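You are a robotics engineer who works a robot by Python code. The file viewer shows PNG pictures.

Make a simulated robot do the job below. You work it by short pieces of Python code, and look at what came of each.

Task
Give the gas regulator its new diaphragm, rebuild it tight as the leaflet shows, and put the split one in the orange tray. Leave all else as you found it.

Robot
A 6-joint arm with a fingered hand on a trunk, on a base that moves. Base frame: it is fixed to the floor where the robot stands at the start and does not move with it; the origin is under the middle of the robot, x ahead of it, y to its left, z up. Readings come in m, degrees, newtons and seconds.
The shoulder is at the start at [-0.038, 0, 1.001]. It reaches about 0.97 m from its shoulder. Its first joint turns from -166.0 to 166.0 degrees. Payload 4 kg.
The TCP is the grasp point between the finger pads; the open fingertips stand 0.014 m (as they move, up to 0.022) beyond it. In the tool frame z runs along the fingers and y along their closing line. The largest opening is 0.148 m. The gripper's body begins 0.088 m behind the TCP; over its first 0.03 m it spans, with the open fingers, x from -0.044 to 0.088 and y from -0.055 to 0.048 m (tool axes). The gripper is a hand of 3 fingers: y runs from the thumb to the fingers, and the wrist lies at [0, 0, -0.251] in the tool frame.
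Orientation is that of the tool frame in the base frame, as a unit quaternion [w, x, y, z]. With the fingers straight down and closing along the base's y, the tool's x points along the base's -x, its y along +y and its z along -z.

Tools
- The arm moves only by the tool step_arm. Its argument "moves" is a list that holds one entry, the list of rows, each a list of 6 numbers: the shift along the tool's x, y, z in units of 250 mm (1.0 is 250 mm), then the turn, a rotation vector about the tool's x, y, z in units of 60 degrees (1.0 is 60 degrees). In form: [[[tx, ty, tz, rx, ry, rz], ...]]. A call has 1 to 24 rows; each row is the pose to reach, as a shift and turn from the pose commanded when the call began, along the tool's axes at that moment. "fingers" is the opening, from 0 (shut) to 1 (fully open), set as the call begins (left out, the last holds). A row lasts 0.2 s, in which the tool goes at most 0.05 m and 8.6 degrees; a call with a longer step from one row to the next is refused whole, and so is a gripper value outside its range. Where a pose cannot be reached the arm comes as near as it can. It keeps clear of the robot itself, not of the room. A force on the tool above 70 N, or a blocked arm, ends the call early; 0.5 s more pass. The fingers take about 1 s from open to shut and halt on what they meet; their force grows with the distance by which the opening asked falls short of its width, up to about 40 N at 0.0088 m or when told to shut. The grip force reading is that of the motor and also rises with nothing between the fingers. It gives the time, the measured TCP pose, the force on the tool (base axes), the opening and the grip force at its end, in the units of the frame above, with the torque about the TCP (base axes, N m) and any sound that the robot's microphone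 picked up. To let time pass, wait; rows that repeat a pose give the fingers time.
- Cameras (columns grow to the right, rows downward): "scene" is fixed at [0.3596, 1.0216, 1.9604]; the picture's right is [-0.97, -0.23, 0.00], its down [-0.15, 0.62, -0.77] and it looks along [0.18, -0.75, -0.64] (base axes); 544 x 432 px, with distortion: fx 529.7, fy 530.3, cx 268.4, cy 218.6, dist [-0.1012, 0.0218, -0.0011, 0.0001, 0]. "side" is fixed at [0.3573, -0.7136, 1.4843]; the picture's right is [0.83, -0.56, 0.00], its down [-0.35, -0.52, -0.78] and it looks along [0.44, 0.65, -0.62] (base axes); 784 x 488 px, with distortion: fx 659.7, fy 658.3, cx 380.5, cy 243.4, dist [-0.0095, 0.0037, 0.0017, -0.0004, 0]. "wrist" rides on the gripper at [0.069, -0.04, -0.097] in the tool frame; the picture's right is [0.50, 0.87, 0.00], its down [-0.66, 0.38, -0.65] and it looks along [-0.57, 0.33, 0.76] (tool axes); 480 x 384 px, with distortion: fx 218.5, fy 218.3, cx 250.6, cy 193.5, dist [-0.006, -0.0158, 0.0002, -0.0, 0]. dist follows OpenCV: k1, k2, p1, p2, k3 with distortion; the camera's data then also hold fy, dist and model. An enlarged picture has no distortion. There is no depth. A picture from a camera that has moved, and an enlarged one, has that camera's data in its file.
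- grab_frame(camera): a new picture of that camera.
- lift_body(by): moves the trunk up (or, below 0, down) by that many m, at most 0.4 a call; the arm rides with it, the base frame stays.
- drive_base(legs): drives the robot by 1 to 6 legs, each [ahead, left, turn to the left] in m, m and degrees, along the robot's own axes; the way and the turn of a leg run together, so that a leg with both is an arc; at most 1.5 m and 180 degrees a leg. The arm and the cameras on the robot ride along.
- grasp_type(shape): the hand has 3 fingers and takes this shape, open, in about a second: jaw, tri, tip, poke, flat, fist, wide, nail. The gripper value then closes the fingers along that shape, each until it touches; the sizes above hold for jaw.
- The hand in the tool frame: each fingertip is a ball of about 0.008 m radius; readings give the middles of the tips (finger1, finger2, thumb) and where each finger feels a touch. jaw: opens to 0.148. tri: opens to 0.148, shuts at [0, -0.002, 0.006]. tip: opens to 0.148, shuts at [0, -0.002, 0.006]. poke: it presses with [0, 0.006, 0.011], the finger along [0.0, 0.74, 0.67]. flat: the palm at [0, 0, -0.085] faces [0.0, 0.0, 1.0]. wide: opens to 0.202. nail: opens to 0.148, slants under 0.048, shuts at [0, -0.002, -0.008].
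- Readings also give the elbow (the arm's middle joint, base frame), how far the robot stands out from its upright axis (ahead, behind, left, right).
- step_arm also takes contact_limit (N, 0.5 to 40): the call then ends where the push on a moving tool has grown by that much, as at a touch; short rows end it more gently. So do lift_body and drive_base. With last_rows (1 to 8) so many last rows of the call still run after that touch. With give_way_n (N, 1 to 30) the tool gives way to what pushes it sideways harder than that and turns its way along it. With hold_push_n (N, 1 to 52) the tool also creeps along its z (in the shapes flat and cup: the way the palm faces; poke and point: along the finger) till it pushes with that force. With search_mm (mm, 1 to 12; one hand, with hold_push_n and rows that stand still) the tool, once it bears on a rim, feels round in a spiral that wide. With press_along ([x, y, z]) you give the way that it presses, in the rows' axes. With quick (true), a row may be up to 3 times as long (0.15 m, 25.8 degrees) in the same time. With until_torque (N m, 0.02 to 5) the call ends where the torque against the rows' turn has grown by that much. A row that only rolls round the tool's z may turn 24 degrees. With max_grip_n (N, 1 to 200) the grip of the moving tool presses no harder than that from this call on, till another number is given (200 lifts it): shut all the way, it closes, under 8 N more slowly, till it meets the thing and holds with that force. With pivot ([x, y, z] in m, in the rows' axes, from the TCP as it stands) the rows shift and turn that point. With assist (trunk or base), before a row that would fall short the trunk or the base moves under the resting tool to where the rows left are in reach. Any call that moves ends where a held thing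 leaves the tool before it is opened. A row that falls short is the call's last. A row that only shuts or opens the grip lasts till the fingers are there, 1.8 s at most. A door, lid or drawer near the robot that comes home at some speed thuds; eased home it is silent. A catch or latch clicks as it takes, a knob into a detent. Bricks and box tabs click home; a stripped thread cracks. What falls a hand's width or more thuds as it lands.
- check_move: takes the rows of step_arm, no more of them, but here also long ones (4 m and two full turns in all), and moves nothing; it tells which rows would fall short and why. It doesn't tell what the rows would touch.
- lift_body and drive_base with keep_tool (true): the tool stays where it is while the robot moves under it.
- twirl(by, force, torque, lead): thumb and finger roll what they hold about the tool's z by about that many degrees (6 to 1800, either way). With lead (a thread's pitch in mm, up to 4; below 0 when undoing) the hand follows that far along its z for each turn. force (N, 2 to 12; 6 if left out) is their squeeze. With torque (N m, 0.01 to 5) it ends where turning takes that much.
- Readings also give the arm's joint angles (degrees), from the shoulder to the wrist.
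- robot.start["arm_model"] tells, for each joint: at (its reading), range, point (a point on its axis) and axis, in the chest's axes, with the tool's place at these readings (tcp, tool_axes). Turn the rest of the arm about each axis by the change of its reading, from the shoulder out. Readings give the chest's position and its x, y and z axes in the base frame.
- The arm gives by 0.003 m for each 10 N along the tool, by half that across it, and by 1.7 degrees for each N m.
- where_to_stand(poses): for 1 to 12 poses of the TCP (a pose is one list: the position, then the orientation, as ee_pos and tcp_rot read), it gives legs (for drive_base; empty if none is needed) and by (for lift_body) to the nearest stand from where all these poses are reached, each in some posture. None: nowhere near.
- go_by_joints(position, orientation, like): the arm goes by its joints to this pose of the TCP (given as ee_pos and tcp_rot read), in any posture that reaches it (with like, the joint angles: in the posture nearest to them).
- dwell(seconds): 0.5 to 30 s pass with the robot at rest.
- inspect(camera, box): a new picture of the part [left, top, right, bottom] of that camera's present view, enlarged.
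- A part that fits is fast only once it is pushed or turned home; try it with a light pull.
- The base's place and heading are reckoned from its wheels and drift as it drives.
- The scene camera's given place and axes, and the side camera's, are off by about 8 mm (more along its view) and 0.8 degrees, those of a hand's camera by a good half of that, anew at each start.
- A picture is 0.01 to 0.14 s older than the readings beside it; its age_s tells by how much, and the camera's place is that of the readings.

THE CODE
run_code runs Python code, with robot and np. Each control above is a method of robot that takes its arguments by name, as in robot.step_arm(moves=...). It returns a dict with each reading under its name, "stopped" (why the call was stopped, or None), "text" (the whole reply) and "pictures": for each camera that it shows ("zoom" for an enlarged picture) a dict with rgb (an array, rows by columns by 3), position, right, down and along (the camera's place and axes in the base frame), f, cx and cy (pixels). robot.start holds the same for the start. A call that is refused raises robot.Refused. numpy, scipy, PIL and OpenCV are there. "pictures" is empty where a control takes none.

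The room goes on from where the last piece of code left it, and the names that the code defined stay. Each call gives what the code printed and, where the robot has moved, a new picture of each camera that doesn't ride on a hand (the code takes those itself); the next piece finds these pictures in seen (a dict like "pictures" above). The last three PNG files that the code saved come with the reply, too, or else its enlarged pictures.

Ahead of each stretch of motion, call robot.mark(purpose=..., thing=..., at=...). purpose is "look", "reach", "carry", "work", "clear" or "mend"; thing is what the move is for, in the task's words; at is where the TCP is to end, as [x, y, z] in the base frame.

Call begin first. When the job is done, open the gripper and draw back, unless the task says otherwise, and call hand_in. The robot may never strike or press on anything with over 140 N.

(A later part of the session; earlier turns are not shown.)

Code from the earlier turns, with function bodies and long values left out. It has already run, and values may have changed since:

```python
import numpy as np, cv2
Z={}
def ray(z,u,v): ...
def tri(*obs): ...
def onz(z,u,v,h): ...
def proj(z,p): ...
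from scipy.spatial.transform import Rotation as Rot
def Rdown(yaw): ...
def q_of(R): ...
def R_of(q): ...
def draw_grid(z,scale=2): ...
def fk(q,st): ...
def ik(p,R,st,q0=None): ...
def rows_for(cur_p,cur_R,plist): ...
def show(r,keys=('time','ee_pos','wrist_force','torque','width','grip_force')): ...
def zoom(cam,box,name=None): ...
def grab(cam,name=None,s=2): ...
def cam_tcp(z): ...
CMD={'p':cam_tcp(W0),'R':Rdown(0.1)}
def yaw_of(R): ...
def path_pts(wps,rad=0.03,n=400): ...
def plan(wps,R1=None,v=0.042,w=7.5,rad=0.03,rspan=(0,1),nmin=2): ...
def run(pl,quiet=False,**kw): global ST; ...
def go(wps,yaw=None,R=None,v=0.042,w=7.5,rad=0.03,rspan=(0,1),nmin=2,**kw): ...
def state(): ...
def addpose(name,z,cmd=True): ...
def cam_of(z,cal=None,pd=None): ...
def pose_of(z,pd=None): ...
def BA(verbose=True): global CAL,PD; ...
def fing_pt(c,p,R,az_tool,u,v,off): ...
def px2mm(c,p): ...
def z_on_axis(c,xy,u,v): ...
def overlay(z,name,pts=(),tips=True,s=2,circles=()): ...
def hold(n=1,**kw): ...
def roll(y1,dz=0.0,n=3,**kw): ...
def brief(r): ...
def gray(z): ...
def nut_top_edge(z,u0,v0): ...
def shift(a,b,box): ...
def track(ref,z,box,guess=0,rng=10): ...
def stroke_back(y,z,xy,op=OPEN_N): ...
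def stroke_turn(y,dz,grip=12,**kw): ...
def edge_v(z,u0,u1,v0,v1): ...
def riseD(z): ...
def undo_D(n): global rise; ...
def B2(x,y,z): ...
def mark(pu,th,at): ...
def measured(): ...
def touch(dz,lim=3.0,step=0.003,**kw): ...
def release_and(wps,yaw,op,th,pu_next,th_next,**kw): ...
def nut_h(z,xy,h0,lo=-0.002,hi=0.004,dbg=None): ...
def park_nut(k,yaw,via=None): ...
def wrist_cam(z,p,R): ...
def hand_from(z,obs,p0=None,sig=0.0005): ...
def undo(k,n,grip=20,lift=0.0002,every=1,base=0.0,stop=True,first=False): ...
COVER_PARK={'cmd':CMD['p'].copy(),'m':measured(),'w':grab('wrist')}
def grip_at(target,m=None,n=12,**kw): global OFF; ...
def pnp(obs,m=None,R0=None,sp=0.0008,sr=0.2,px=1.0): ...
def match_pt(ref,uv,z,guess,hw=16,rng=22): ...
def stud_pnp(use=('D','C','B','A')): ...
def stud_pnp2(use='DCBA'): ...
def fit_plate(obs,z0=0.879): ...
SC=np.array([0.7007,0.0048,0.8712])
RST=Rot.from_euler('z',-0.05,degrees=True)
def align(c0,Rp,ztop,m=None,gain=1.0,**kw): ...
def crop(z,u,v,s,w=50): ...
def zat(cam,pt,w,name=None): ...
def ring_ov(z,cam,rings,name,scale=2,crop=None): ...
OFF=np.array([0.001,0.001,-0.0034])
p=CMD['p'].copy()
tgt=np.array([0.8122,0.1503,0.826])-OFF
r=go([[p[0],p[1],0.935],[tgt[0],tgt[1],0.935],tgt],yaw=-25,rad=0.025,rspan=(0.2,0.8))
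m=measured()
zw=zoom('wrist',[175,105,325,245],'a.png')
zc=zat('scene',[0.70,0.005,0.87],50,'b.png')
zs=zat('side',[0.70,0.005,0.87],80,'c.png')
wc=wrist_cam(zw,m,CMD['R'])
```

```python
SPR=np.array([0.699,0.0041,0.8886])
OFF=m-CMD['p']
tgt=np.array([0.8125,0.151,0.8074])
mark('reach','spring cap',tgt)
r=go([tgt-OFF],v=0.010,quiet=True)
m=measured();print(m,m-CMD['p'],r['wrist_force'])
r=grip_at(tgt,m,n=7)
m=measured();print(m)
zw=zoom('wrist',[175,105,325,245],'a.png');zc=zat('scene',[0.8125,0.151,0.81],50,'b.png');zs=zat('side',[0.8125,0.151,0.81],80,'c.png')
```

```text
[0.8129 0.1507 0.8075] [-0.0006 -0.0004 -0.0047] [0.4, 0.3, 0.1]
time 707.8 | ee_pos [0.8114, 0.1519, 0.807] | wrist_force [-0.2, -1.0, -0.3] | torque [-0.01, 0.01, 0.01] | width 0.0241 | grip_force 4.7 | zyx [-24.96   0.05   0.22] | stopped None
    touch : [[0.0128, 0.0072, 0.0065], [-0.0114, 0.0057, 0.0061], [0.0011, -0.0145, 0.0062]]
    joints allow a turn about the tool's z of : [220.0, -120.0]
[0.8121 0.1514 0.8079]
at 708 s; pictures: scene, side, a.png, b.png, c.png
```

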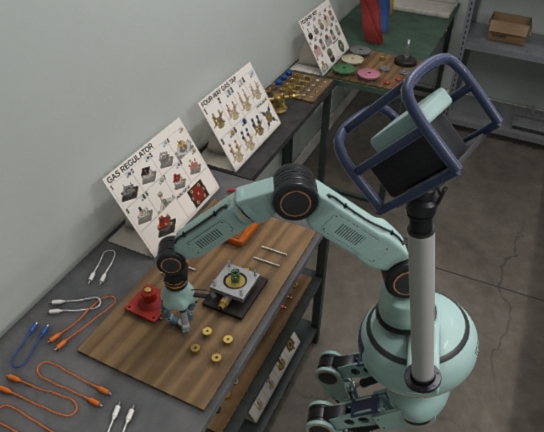

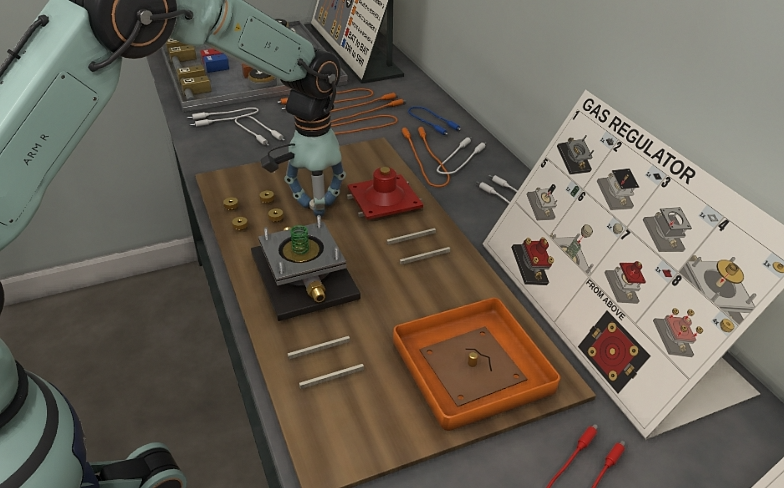

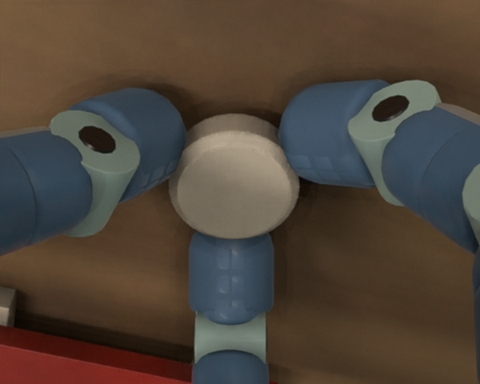

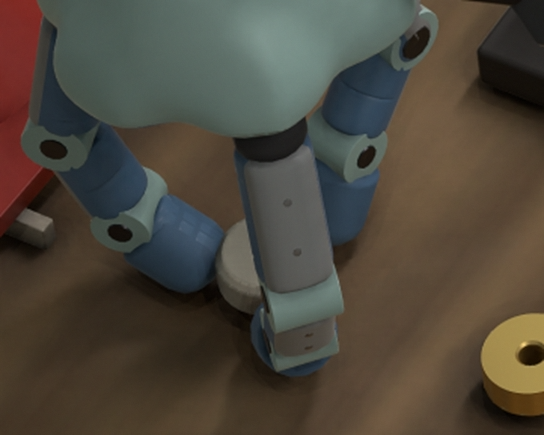

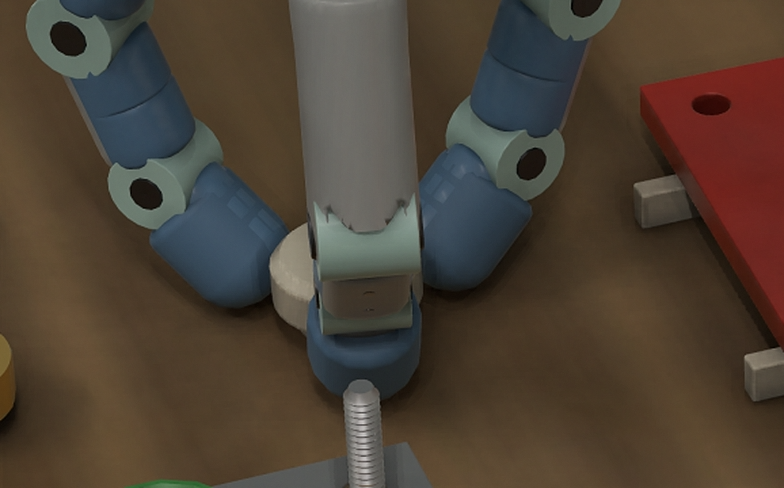

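```python
OFF=np.array([0.0012,0.0006,-0.004])
p=CMD['p'].copy()
tgt=np.array([SPR[0],SPR[1],0.9105])
mark('carry','spring cap',[SPR[0],SPR[1],0.898])
t=tgt-OFF
r=go([[p[0],p[1],0.94],[t[0],t[1],0.94],t],yaw=-62,v=0.035,rad=0.025,rspan=(0.15,0.85))
m=measured();print(m,m-CMD['p'])
zw=zoom('wrist',[175,105,325,245],'a.png');zc=zat('scene',[0.70,0.005,0.89],50,'b.png');zs=zat('side',[0.70,0.005,0.89],80,'c.png')
```

```text
time 710.8 | ee_pos [0.6972, 0.0053, 0.9113] | wrist_force [0.4, 0.2, 0.2] | torque [0.01, -0.02, -0.01] | width 0.0247 | grip_force 4.7 | zyx [-61.75   0.22   0.14] | stopped None
    touch : [[0.0127, 0.0073, 0.0057], [-0.0108, 0.0063, 0.0063], [0.0009, -0.0138, 0.0064]]
    joints allow a turn about the tool's z of : [200.0, -140.0]
[0.6981 0.0051 0.9114] [ 0.0003  0.0016 -0.0031]
at 711 s; pictures: scene, side, a.png, b.png, c.png
```

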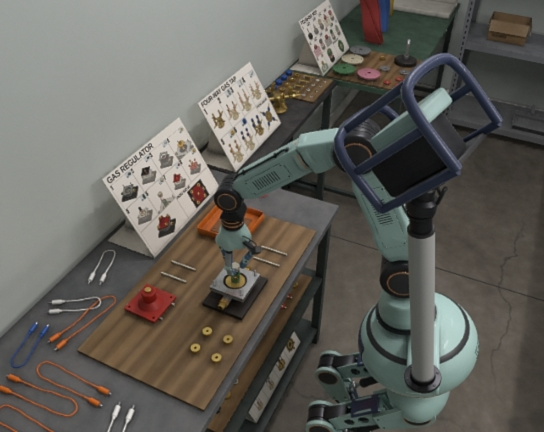

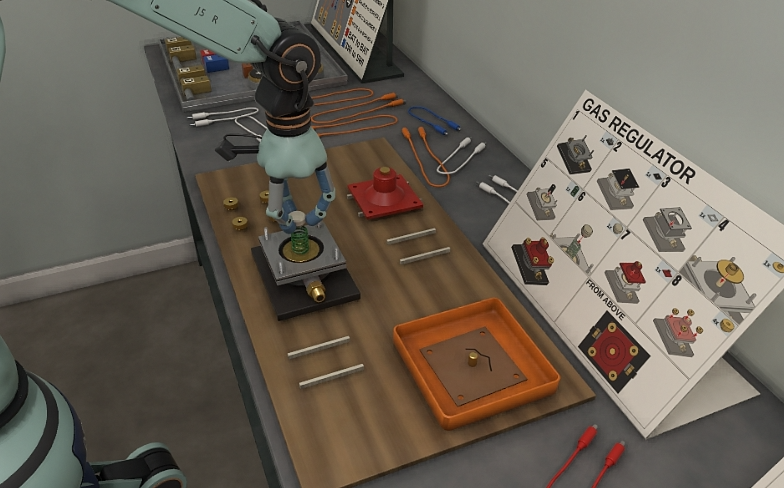

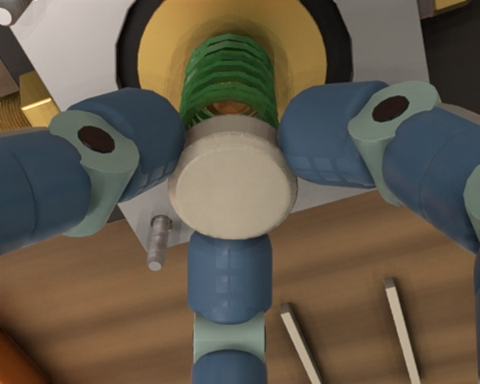

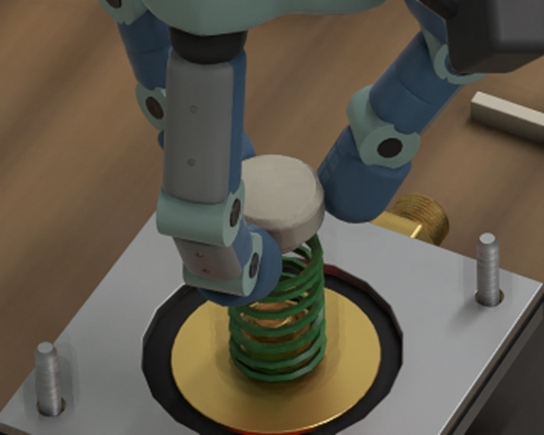

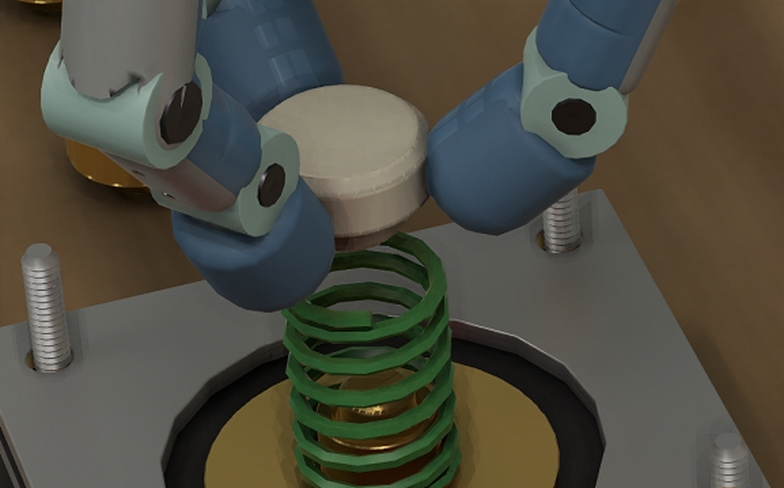

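```python
def capov():
    zt=m[2]-0.0025
    rg=[((SPR[0],SPR[1],zt-0.0015),0.014,(255,0,0)),((SPR[0],SPR[1],zt-0.008),0.014,(255,0,255)),((SPR[0],SPR[1],0.8857),0.013,(0,0,255))]
    ring_ov(zs,cam_of(zs),rg,'a.png',2,(200,50,560,420));ring_ov(zc,cam_of(zc),rg,'b.png',3,(160,120,380,350));ring_ov(zw,wrist_cam(zw,m,CMD['R']),rg,'c.png',3,(130,20,340,270))
capov()
```

```text
at 711 s; pictures: a.png, b.png, c.png
```

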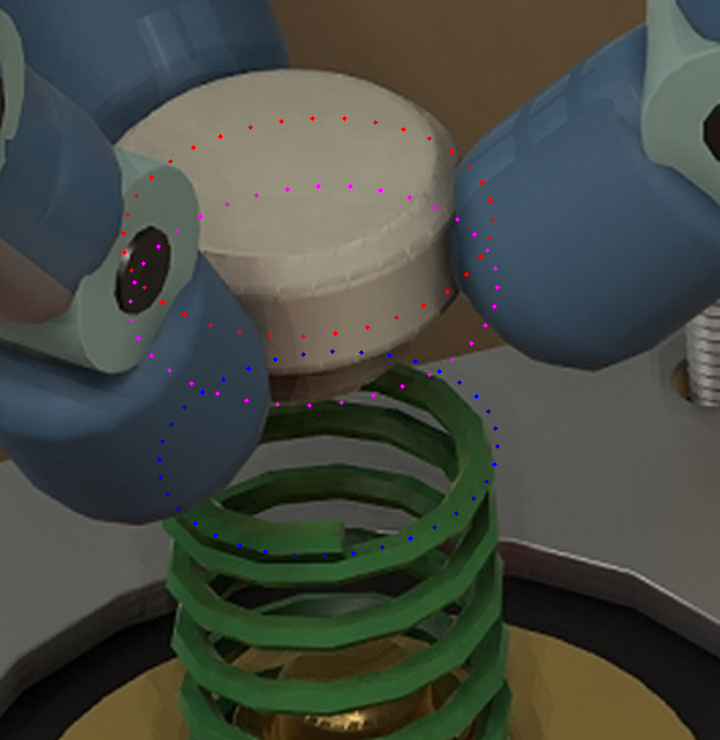

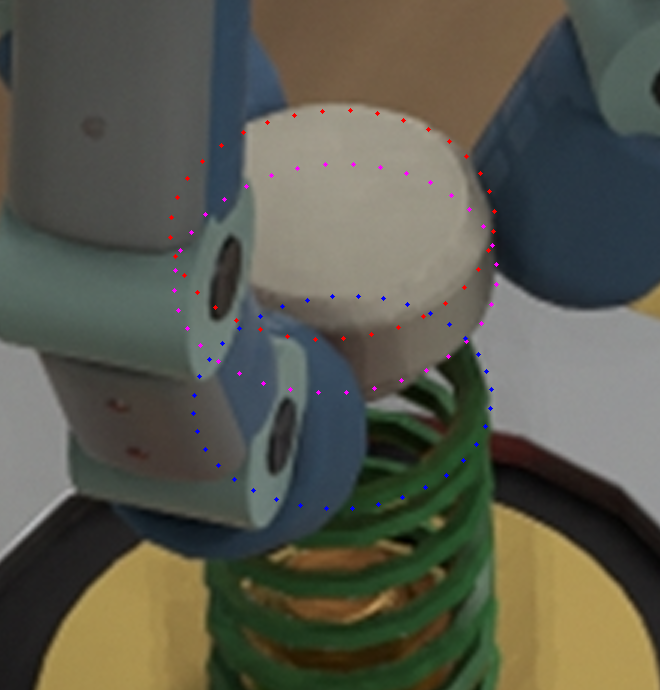

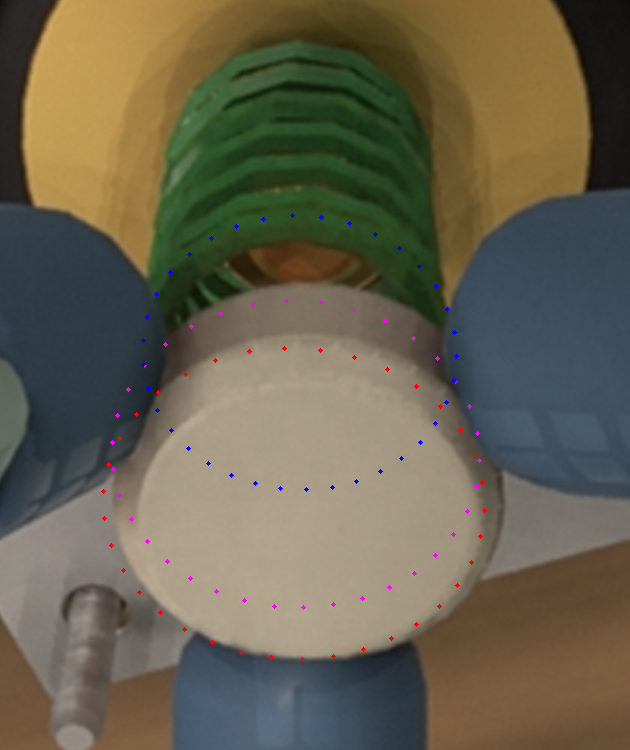

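```python
q=np.array([SPR[0],SPR[1],m[2]-0.0105])
a=proj(cam_of(zs),q)+np.array([-28,-31])/2;b=proj(cam_of(zc),q)+np.array([-1,7])/3
X=tri((cam_of(zs),*a),(cam_of(zc),*b));print(X,X[0]-q)
wc=wrist_cam(zw,m,CMD['R']);w=proj(wc,q)+np.array([11,-17])/3
print(onz(wc,*w,X[0][2])-q)
```

```text
(array([0.6982, 0.0066, 0.9027]), [0.1, 0.1]) [-0.0008  0.0025  0.0018]
[-0.0019  0.0022  0.0018]
at 711 s; pictures: none, as the robot has not moved
```

```python
p=CMD['p']+[0.0012,-0.0024,-0.0045]
r=run([(CMD['p']+[0.0008,-0.0016,-0.0015],CMD['R']),(p,CMD['R'])],quiet=True)
m=measured();print(m,m-CMD['p'],r['wrist_force'])
zw=zoom('wrist',[175,105,325,245]);zc=zat('scene',[0.70,0.005,0.89],50);zs=zat('side',[0.70,0.005,0.89],80)
def capov():
    zt=m[2]-0.0007
    rg=[((SPR[0],SPR[1],zt-0.0015),0.014,(255,0,0)),((SPR[0],SPR[1],zt-0.008),0.014,(255,0,255)),((SPR[0],SPR[1],0.8857),0.013,(0,0,255))]
    ring_ov(zs,cam_of(zs),rg,'a.png',2,(200,50,560,420));ring_ov(zc,cam_of(zc),rg,'b.png',3,(160,120,380,350));ring_ov(zw,wrist_cam(zw,m,CMD['R']),rg,'c.png',3,(130,20,340,270))
capov()
```

```text
[0.7    0.002  0.9054] [ 0.001   0.0009 -0.0046] [-0.5, 0.6, -0.6]
at 712 s; pictures: scene, side, a.png, b.png, c.png
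```

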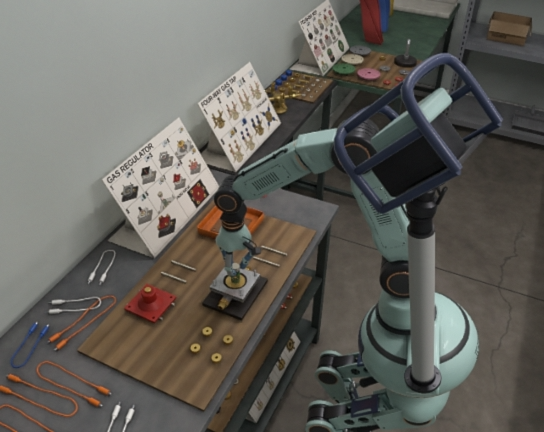

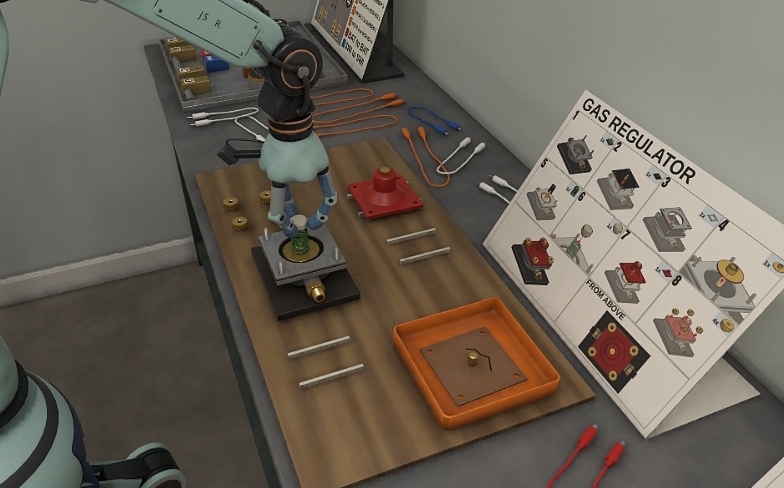

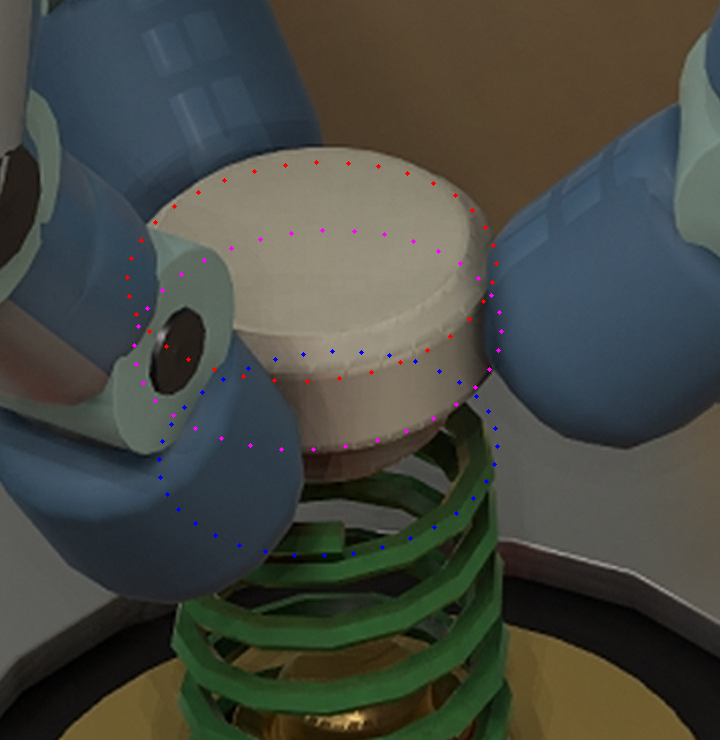

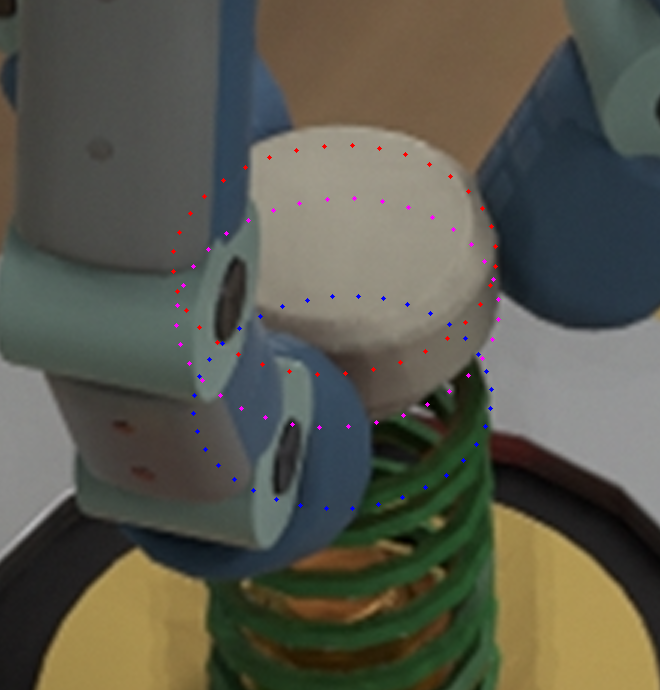

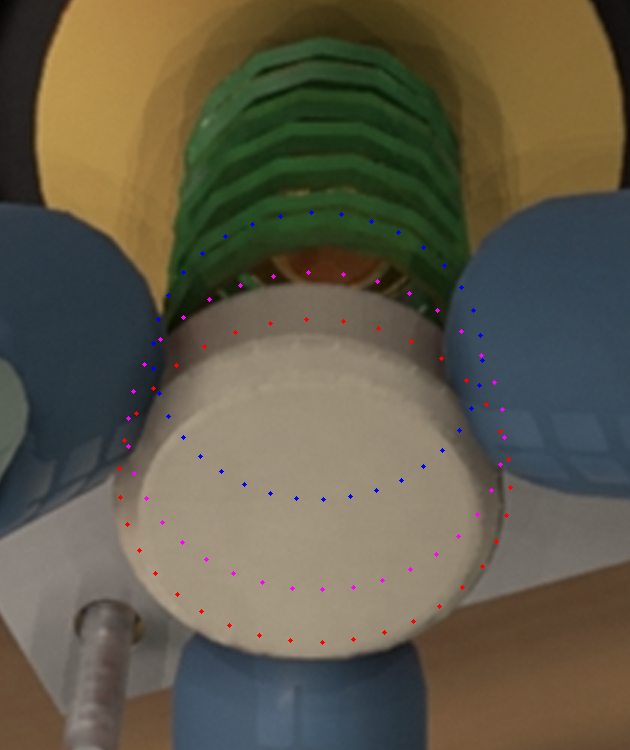

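```python
p=CMD['p']+[-0.0002,0.0005,0]
r=run([(p+[0,0,-0.0016*i],CMD['R']) for i in range(1,7)],contact_limit=2.0)
m=measured();print(m,m-CMD['p'])
if r['stopped']: CMD['p']=np.r_[CMD['p'][:2],m[2]+0.0046]
zw=zoom('wrist',[175,105,325,245]);zc=zat('scene',[0.70,0.005,0.89],50);zs=zat('side',[0.70,0.005,0.89],80)
capov()
```

```text
time 713.2 | ee_pos [0.6998, 0.0029, 0.8969] | wrist_force [-0.1, -0.2, -0.6] | torque [0.02, 0.02, -0.01] | width 0.0247 | grip_force 5.1 | zyx [-61.75   0.27   0.24] | stopped None
    touch : [[0.0131, 0.0068, 0.0052], [-0.0111, 0.005, 0.006], [0.0017, -0.0138, 0.0059]]
    joints allow a turn about the tool's z of : [200.0, -140.0]
[0.6997 0.0025 0.8971] [ 0.0009  0.0009 -0.0033]
at 713 s; pictures: scene, side, a.png, b.png, c.png
```

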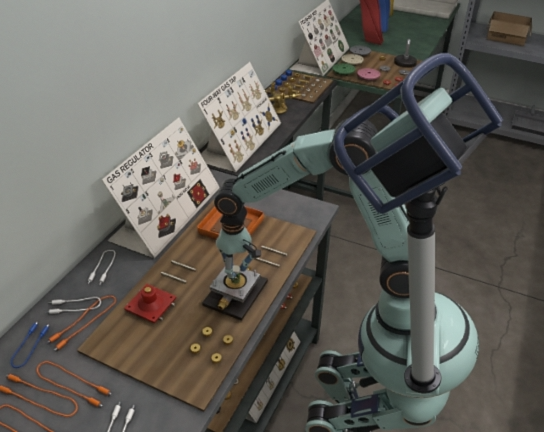

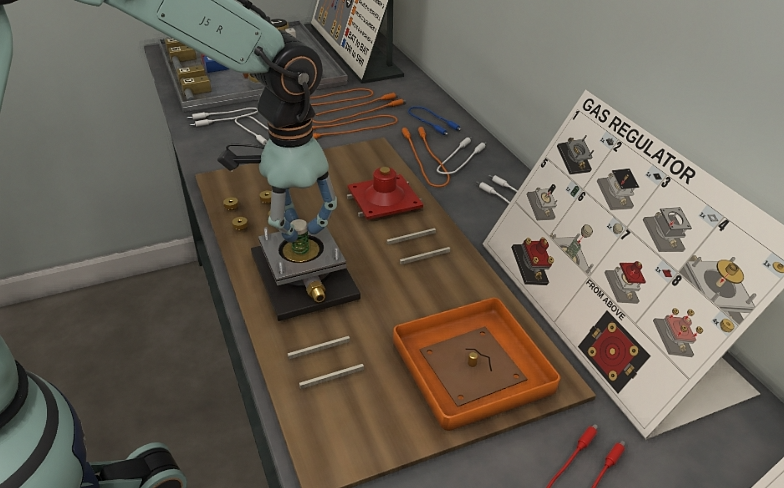

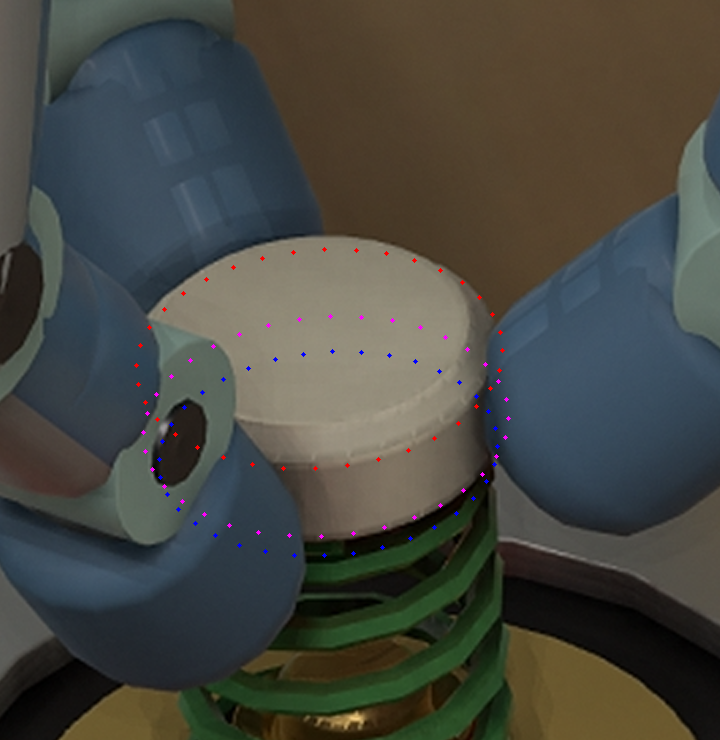

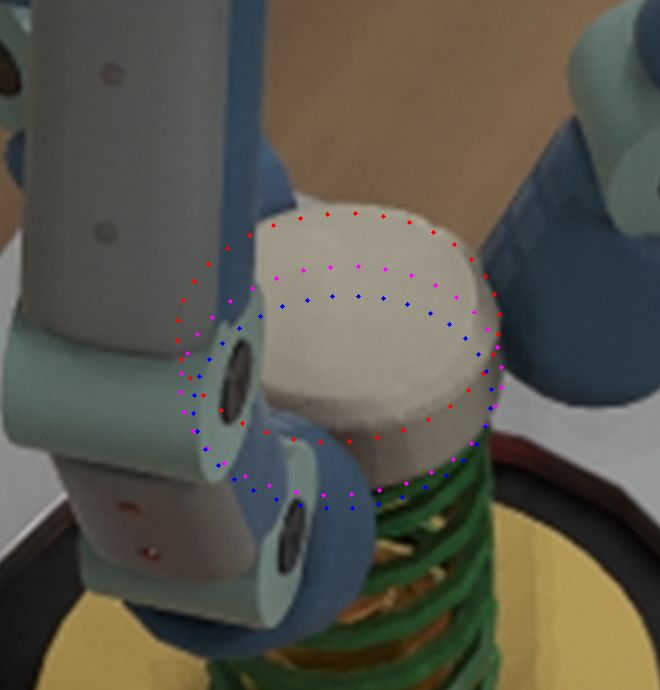

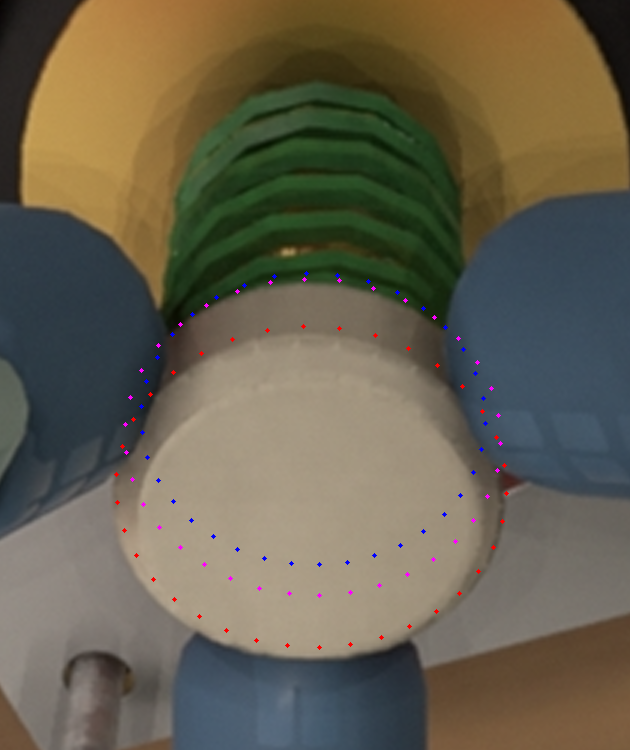

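```python
print(COVER_PARK)
zs=zoom('side',[330,150,450,225],'a.png');zc=zat('scene',[0.9276,0.1076,0.82],75,'b.png')
```

```text
{'cmd': array([0.9281, 0.1077, 0.8441]), 'm': array([0.9276, 0.1076, 0.8421]), 'w': {'position': array([0.8515, 0.0825, 0.939 ]), 'right': array([-0.3108,  0.9505, -0.0028]), 'down': array([0.7167, 0.2362, 0.6562]), 'along': array([ 0.6244,  0.202 , -0.7545]), 'f': 218.5, 'cx': 250.6, 'cy': 193.5, 'fy': 218.3, 'dist': array([-0.006 , -0.0158,  0.0002, -0.    ,  0.    ]), 'model': 'radial', 'age_s': 0.045, 'rgb': array([[[ 92,  69,  49],
        [ 97,  74,  54],
        [103,  80,  58],
        ...,
        [123,  96,  69],
        [125,  97,  69],
        [124,  96,  67]],

       [[ 93,  71,  50],
        [ 99,  76,  54],
        [103,  80,  58],
        ...,
        [122,  94,  67],
        [124,  96,  68],
        [124,  96,  68]],

       [[ 97,  75,  52],
        [101,  78,  56],
        [104,  80,  57],
        ...,
        [122,  94,  66],
        [123,  96,  68],
        [123,  96,  68]],

       ...,

       [[160, 153, 140],
        [159, 152, 139],
        [159, 153, 139],
        ...,
        [212, 194, 173],
        [211, 186, 163],
        [174, 140, 114]],

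       [[160, 154, 140],
        [159, 153, 140],
        [159, 153, 139],
        ...,
        [215, 198, 177],
        [208, 187, 165],
        [182, 156, 132]],

       [[159, 154, 140],
        [159, 153, 139],
        [158, 152, 138],
        ...,
        [213, 197, 177],
        [211, 193, 172],
        [196, 174, 152]]], shape=(384, 480, 3), dtype=uint8), 'cam': 'wrist', 'tp': array([0.9275, 0.1072, 0.842 ]), 'tR': Rotation.from_matrix(array([[-0.9784,  0.2068,  0.002 ],
                            [ 0.2068,  0.9784, -0.0002],
                            [-0.002 ,  0.0002, -1.    ]])), 'tips': array([[ 0.0221,  0.0119,  0.0057],
       [-0.0216,  0.0131,  0.0045],
       [ 0.0004, -0.026 ,  0.0052]])}}
at 713 s; pictures: a.png, b.png
```

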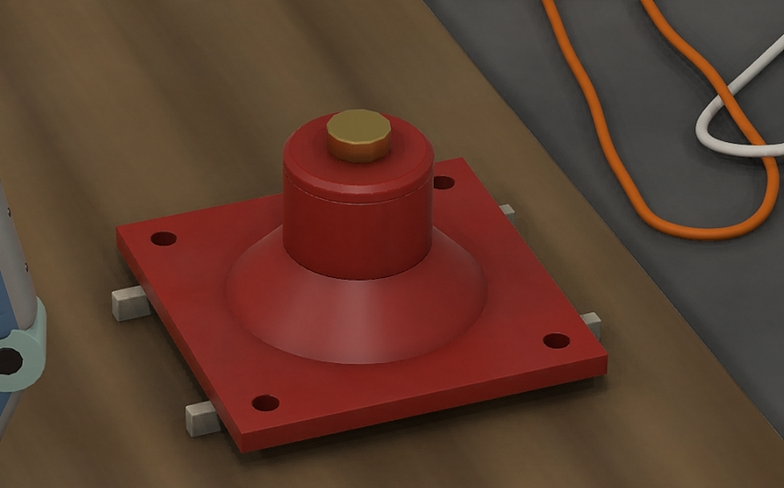

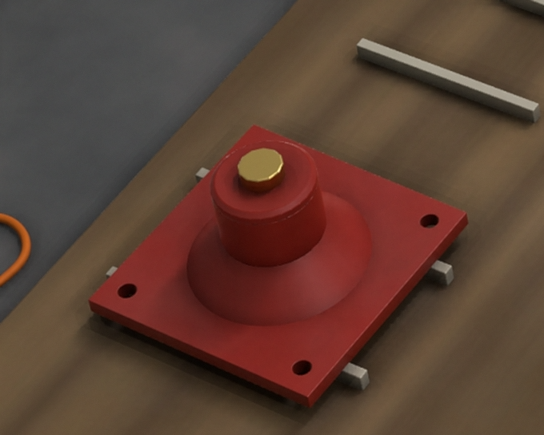

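```python
cs,cc=cam_of(zs),cam_of(zc)
c0,Rp=fit_plate([(cs,'A',(163,239),1),(cs,'B',(442,182),.7),(cs,'C',(556,341),1),(cs,'D',(265,403),1),(cc,'A',(302.5,367.5),1),(cc,'B',(127.5,290.5),1),(cc,'D',(429.5,220.5),1)],0.805)
print(tri((cs,358.5,126),(cc,261,165)))
print(np.degrees(RST.as_rotvec()))
OFF=np.array([0.0,0.0,-0.0035])
p=CMD['p'].copy()
tgt=np.array([c0[0],c0[1],0.875])-OFF
mark('clear','spring cap',p+[0,0,0.04])
r=run([(p+[0,0,0.0002],CMD['R']),(p+[0,0,0.0005],CMD['R']),(p+[0,0,0.002],CMD['R'])],fingers=0.28,quiet=True)
mark('reach','red cover',[c0[0],c0[1],0.842])
pl=plan([[p[0],p[1],0.945],[tgt[0],tgt[1],0.945],tgt],Rdown(-12.05),0.042,7.5,0.025,(0.15,0.85),2)
run(pl[:3],quiet=True)
r=run(pl[3:],fingers=0.40)
m=measured();print(m,m-CMD['p'])
zw=zoom('wrist',[175,105,325,245],'a.png');zc=zat('scene',[0.70,0.005,0.87],50,'b.png');zs=zat('side',[0.70,0.005,0.87],90,'c.png');Z['cap_c']=zc;Z['cap_s']=zs
```

```text
centre [0.9263 0.1073 0.8066] err mm [225.57 102.53] rotvec deg [-0.02 -0.04 -1.58] res 1.4
   A [226.8 103.4 -64.7]
   B [226.3 101.3 -64.8]
   C [223.9 101.4 -64.7]
   D [224.5 104.  -64.7]
(array([0.9265, 0.1074, 0.8603]), [0.2, 0.2])
[ 0.    0.   -0.05]
time 718.4 | ee_pos [0.926, 0.1061, 0.8745] | wrist_force [0.9, -0.2, -0.2] | torque [-0.01, 0.01, 0.01] | width 0.0588 | grip_force 0.1 | zyx [-11.93  -0.1    0.13] | stopped None
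    joints allow a turn about the tool's z of : [240.0, -100.0]
[0.9267 0.1059 0.8739] [ 0.0005 -0.0014 -0.0046]
at 718 s; pictures: scene, side, a.png, b.png, c.png
```

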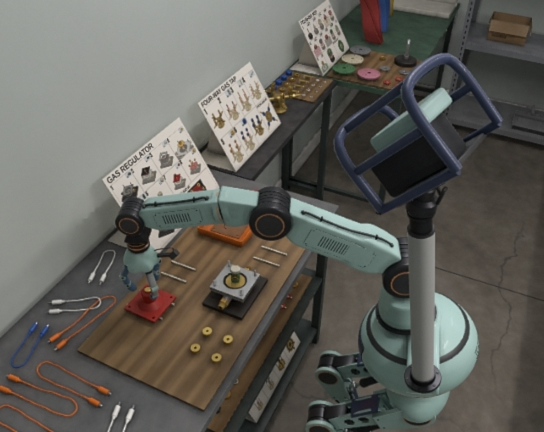

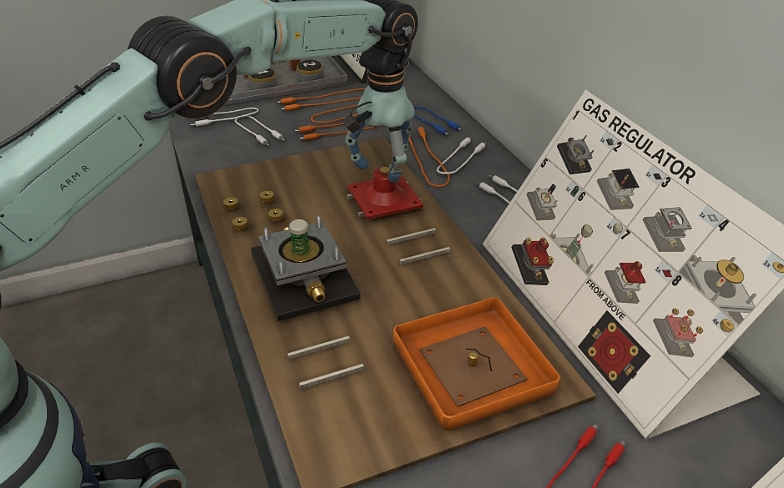

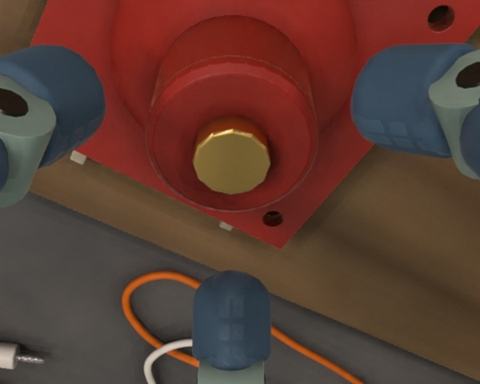

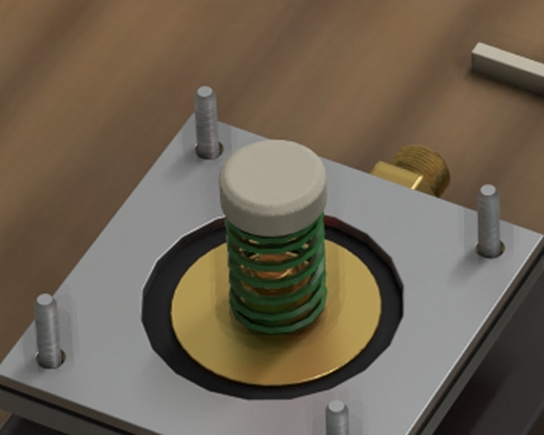

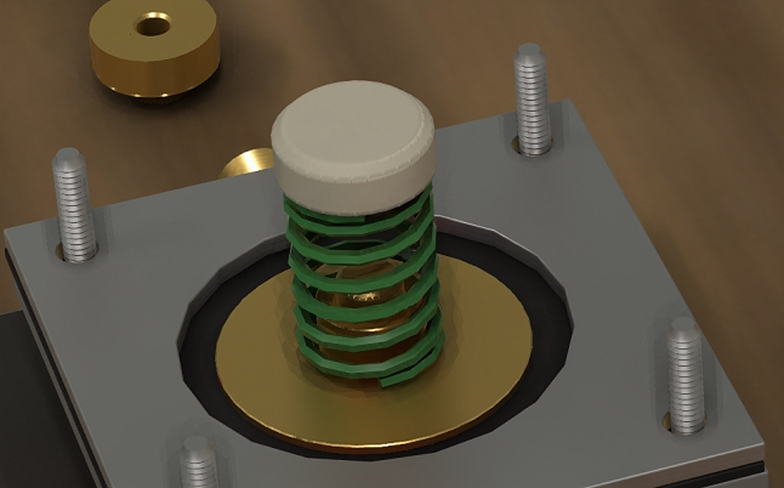

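```python
print(tri((cam_of(zs),353,122),(cam_of(zc),273,172)))
wc=wrist_cam(zw,m,CMD['R']);print(onz(wc,231.5,161,0.8603))
OFF=m-CMD['p']
tgt=np.array([0.9265,0.1074,0.8432])
mark('reach','red cover',tgt)
r=go([tgt-OFF],v=0.014,quiet=True)
m=measured();print(m,m-CMD['p'],r['wrist_force'])
r=grip_at(tgt,m,n=24)
m=measured();print(m)
zw=zoom('wrist',[175,105,325,245],'a.png');zc=zat('scene',[0.9276,0.1076,0.82],75,'b.png');zs=zoom('side',[330,150,450,225],'c.png')
```

```text
(array([0.6989, 0.0039, 0.8976]), [0.0, 0.0])
[0.9263 0.1062 0.8603]
[0.9262 0.1099 0.844 ] [ 0.0002  0.0011 -0.0038] [0.0, 0.1, -0.1]
time 720.3 | ee_pos [0.9261, 0.1068, 0.8432] | wrist_force [0.8, -0.6, 0.3] | torque [-0.01, 0.0, -0.01] | width 0.0389 | grip_force 0.1 | zyx [-11.93  -0.22   0.14] | stopped None
    touch : [None, [-0.0192, 0.0106, 0.0067], [0.0004, -0.0212, 0.006]]
    joints allow a turn about the tool's z of : [240.0, -100.0]
[0.9262 0.1069 0.8434]
at 720 s; pictures: scene, side, a.png, b.png, c.png
```

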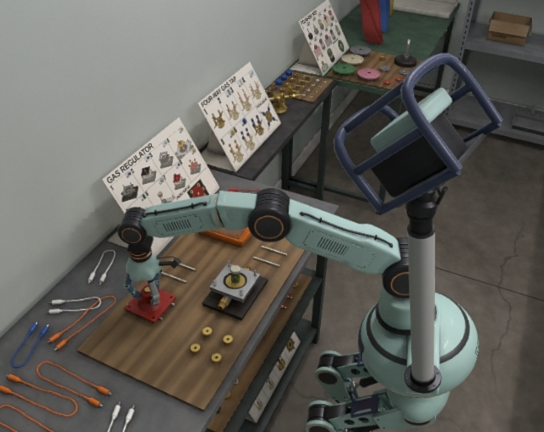

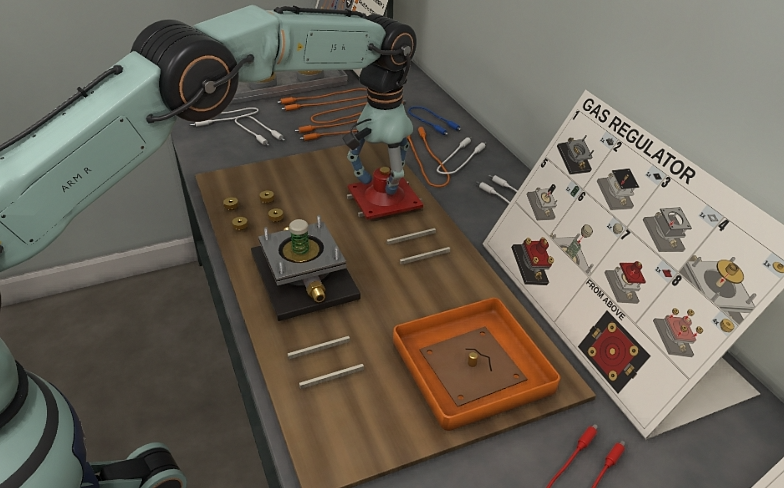

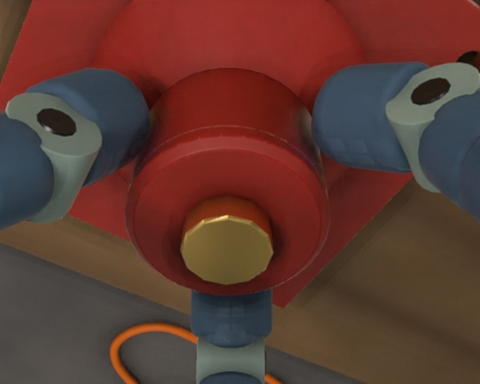

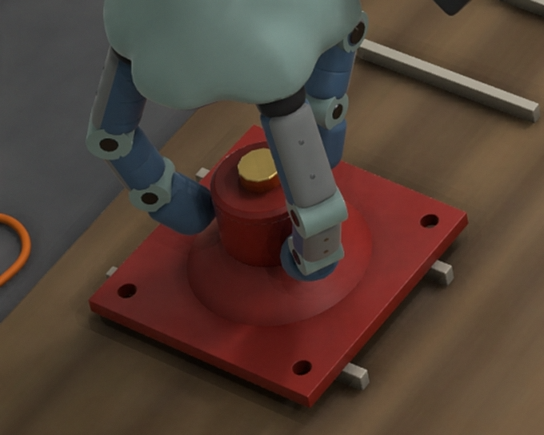

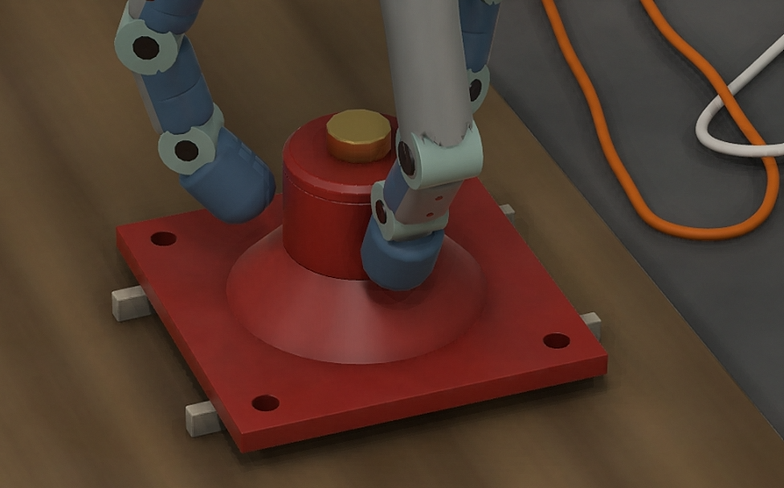

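```python
r=hold(2,fingers=0.0,max_grip_n=24)
if r['grip_force']>18:
    OFF=np.array([0.001,0.0005,-0.004])
    p=CMD['p'].copy()
    mark('carry','red cover',[SC[0],SC[1],0.893])
    t=np.array([SC[0]-0.0005,SC[1]-0.0003,0.951])-OFF
    r=go([[p[0],p[1],0.975],[t[0],t[1],0.975],t],yaw=-10.5,v=0.03,rad=0.02,rspan=(0.2,0.8))
    m=measured();print(m,m-CMD['p'])
zw=zoom('wrist',[100,40,400,280],'a.png');zc=zat('scene',[0.70,0.005,0.90],80,'b.png');zs=zat('side',[0.70,0.005,0.89],135,'c.png')
```

```text
time 721.2 | ee_pos [0.926, 0.1079, 0.8414] | wrist_force [-0.1, -0.5, 0.3] | torque [-0.02, 0.04, 0.0] | width 0.0374 | grip_force 19.1 | zyx [-11.93  -0.1    0.13] | stopped None
    mean force : [0.03, -0.15, 0.19]
    touch : [[0.0167, 0.0098, 0.0045], [-0.0188, 0.0112, 0.005], [-0.001, -0.0201, 0.0062]]
    joints allow a turn about the tool's z of : [240.0, -100.0]
time 724.9 | ee_pos [0.6979, 0.0046, 0.9504] | wrist_force [-0.4, -0.3, -2.9] | torque [0.03, -0.04, -0.02] | width 0.0378 | grip_force 23.3 | zyx [-10.33   0.02   0.23] | stopped None
    touch : [[0.0159, 0.0104, 0.0048], [-0.0203, 0.0113, 0.0051], [-0.0011, -0.0199, 0.0046]]
    joints allow a turn about the tool's z of : [250.0, -90.0]
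[0.6987 0.0047 0.9512] [-0.0005  0.0007 -0.0038]
at 725 s; pictures: scene, side, a.png, b.png, c.png
```

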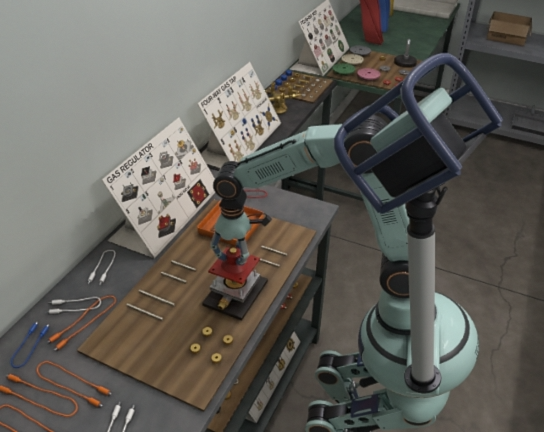

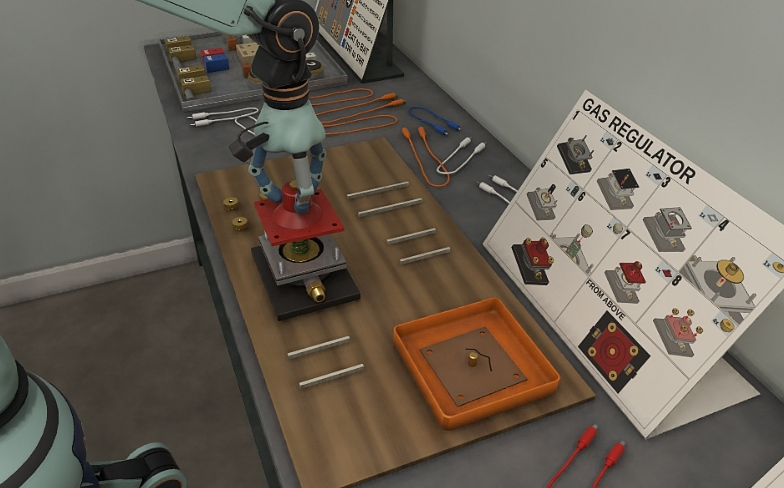

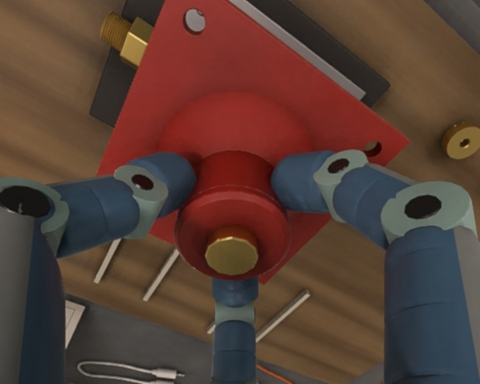

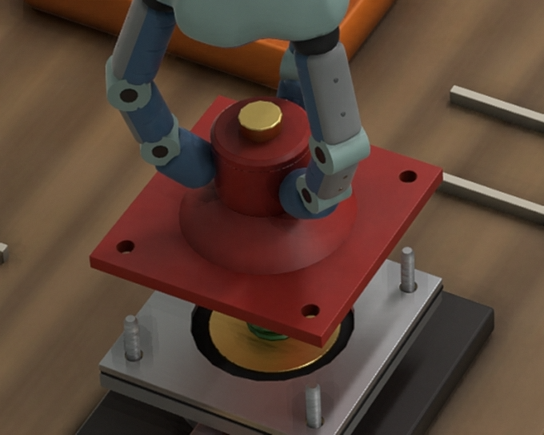

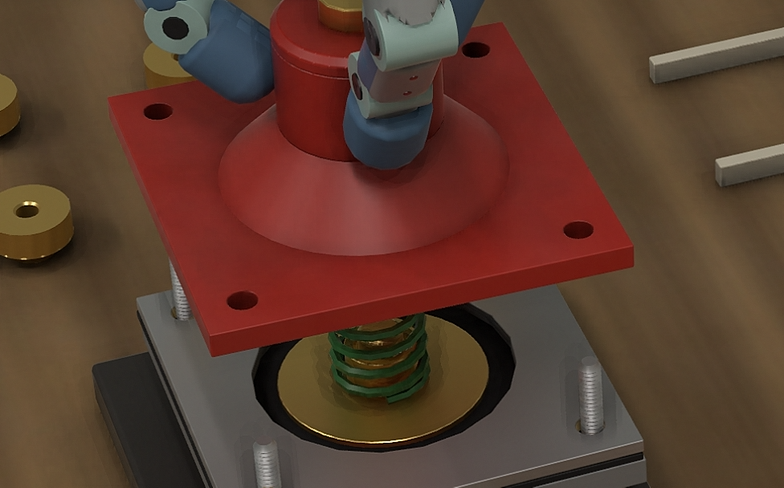

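```python
cs,cc=cam_of(zs),cam_of(zc)
c0,Rp=fit_plate([(cs,'A',(158,111.5),1),(cs,'B',(476,50),1),(cs,'C',(578.5,230),1),(cs,'D',(242,300.5),1),(cc,'A',(310.5,311),1),(cc,'B',(125.5,246.5),1),(cc,'D',(408,176.5),1)],0.914)
print(m-c0)
```

```text
centre [0.6997 0.0051 0.9149] err mm [-1.05  0.29] rotvec deg [ 0.08  1.2  -0.48] res 0.6
   A [-0.8  0.5 44.4]
   B [-1.   0.1 42.4]
   C [-1.8 -0.2 42.8]
   D [-1.5  0.7 44.6]
[-0.001  -0.0004  0.0363]
at 725 s; pictures: none, as the robot has not moved
```

```python
def align2(c0,Rp,ztop,m,n=6,**kw):
    Q=RST*Rp.inv();tgt=np.r_[SC[:2],ztop]
    d=tgt+Q.apply(m-c0)-m;p=CMD['p'].copy();R=CMD['R'];print('delta',(d*1000).round(2),np.degrees(Q.as_rotvec()).round(2))
    pl=[]
    for i in range(1,n+1):
        f=i/n;g=min(1,2*f);e=f*f*(3-2*f)
        pl.append((p+[d[0]*g,d[1]*g,d[2]*e],Rot.from_rotvec(Q.as_rotvec()*g)*R))
    return run(pl,**kw)
r=align2(c0,Rp,0.8815,m,n=6,contact_limit=3)
m=measured();print(m,m-CMD['p'])
zw=zoom('wrist',[100,40,400,280],'a.png');zc=zat('scene',[0.70,0.005,0.875],80,'b.png');zs=zat('side',[0.70,0.005,0.87],125,'c.png')
```

```text
delta [  0.29  -0.25 -33.4 ] [-0.08 -1.2   0.43]
time 726.6 | ee_pos [0.7, 0.0044, 0.9188] | wrist_force [-0.1, 0.6, -2.0] | torque [0.04, 0.0, 0.0] | width 0.0378 | grip_force 24.3 | zyx [-9.87 -1.03  0.09] | stopped None
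    touch : [[0.0154, 0.0098, 0.0054], [-0.0203, 0.0113, 0.0053], [-0.0009, -0.0195, 0.0052]]
    joints allow a turn about the tool's z of : [250.0, -90.0]
[0.7006 0.0039 0.9191] [ 0.0011  0.0001 -0.0025]
at 727 s; pictures: scene, side, a.png, b.png, c.png
```

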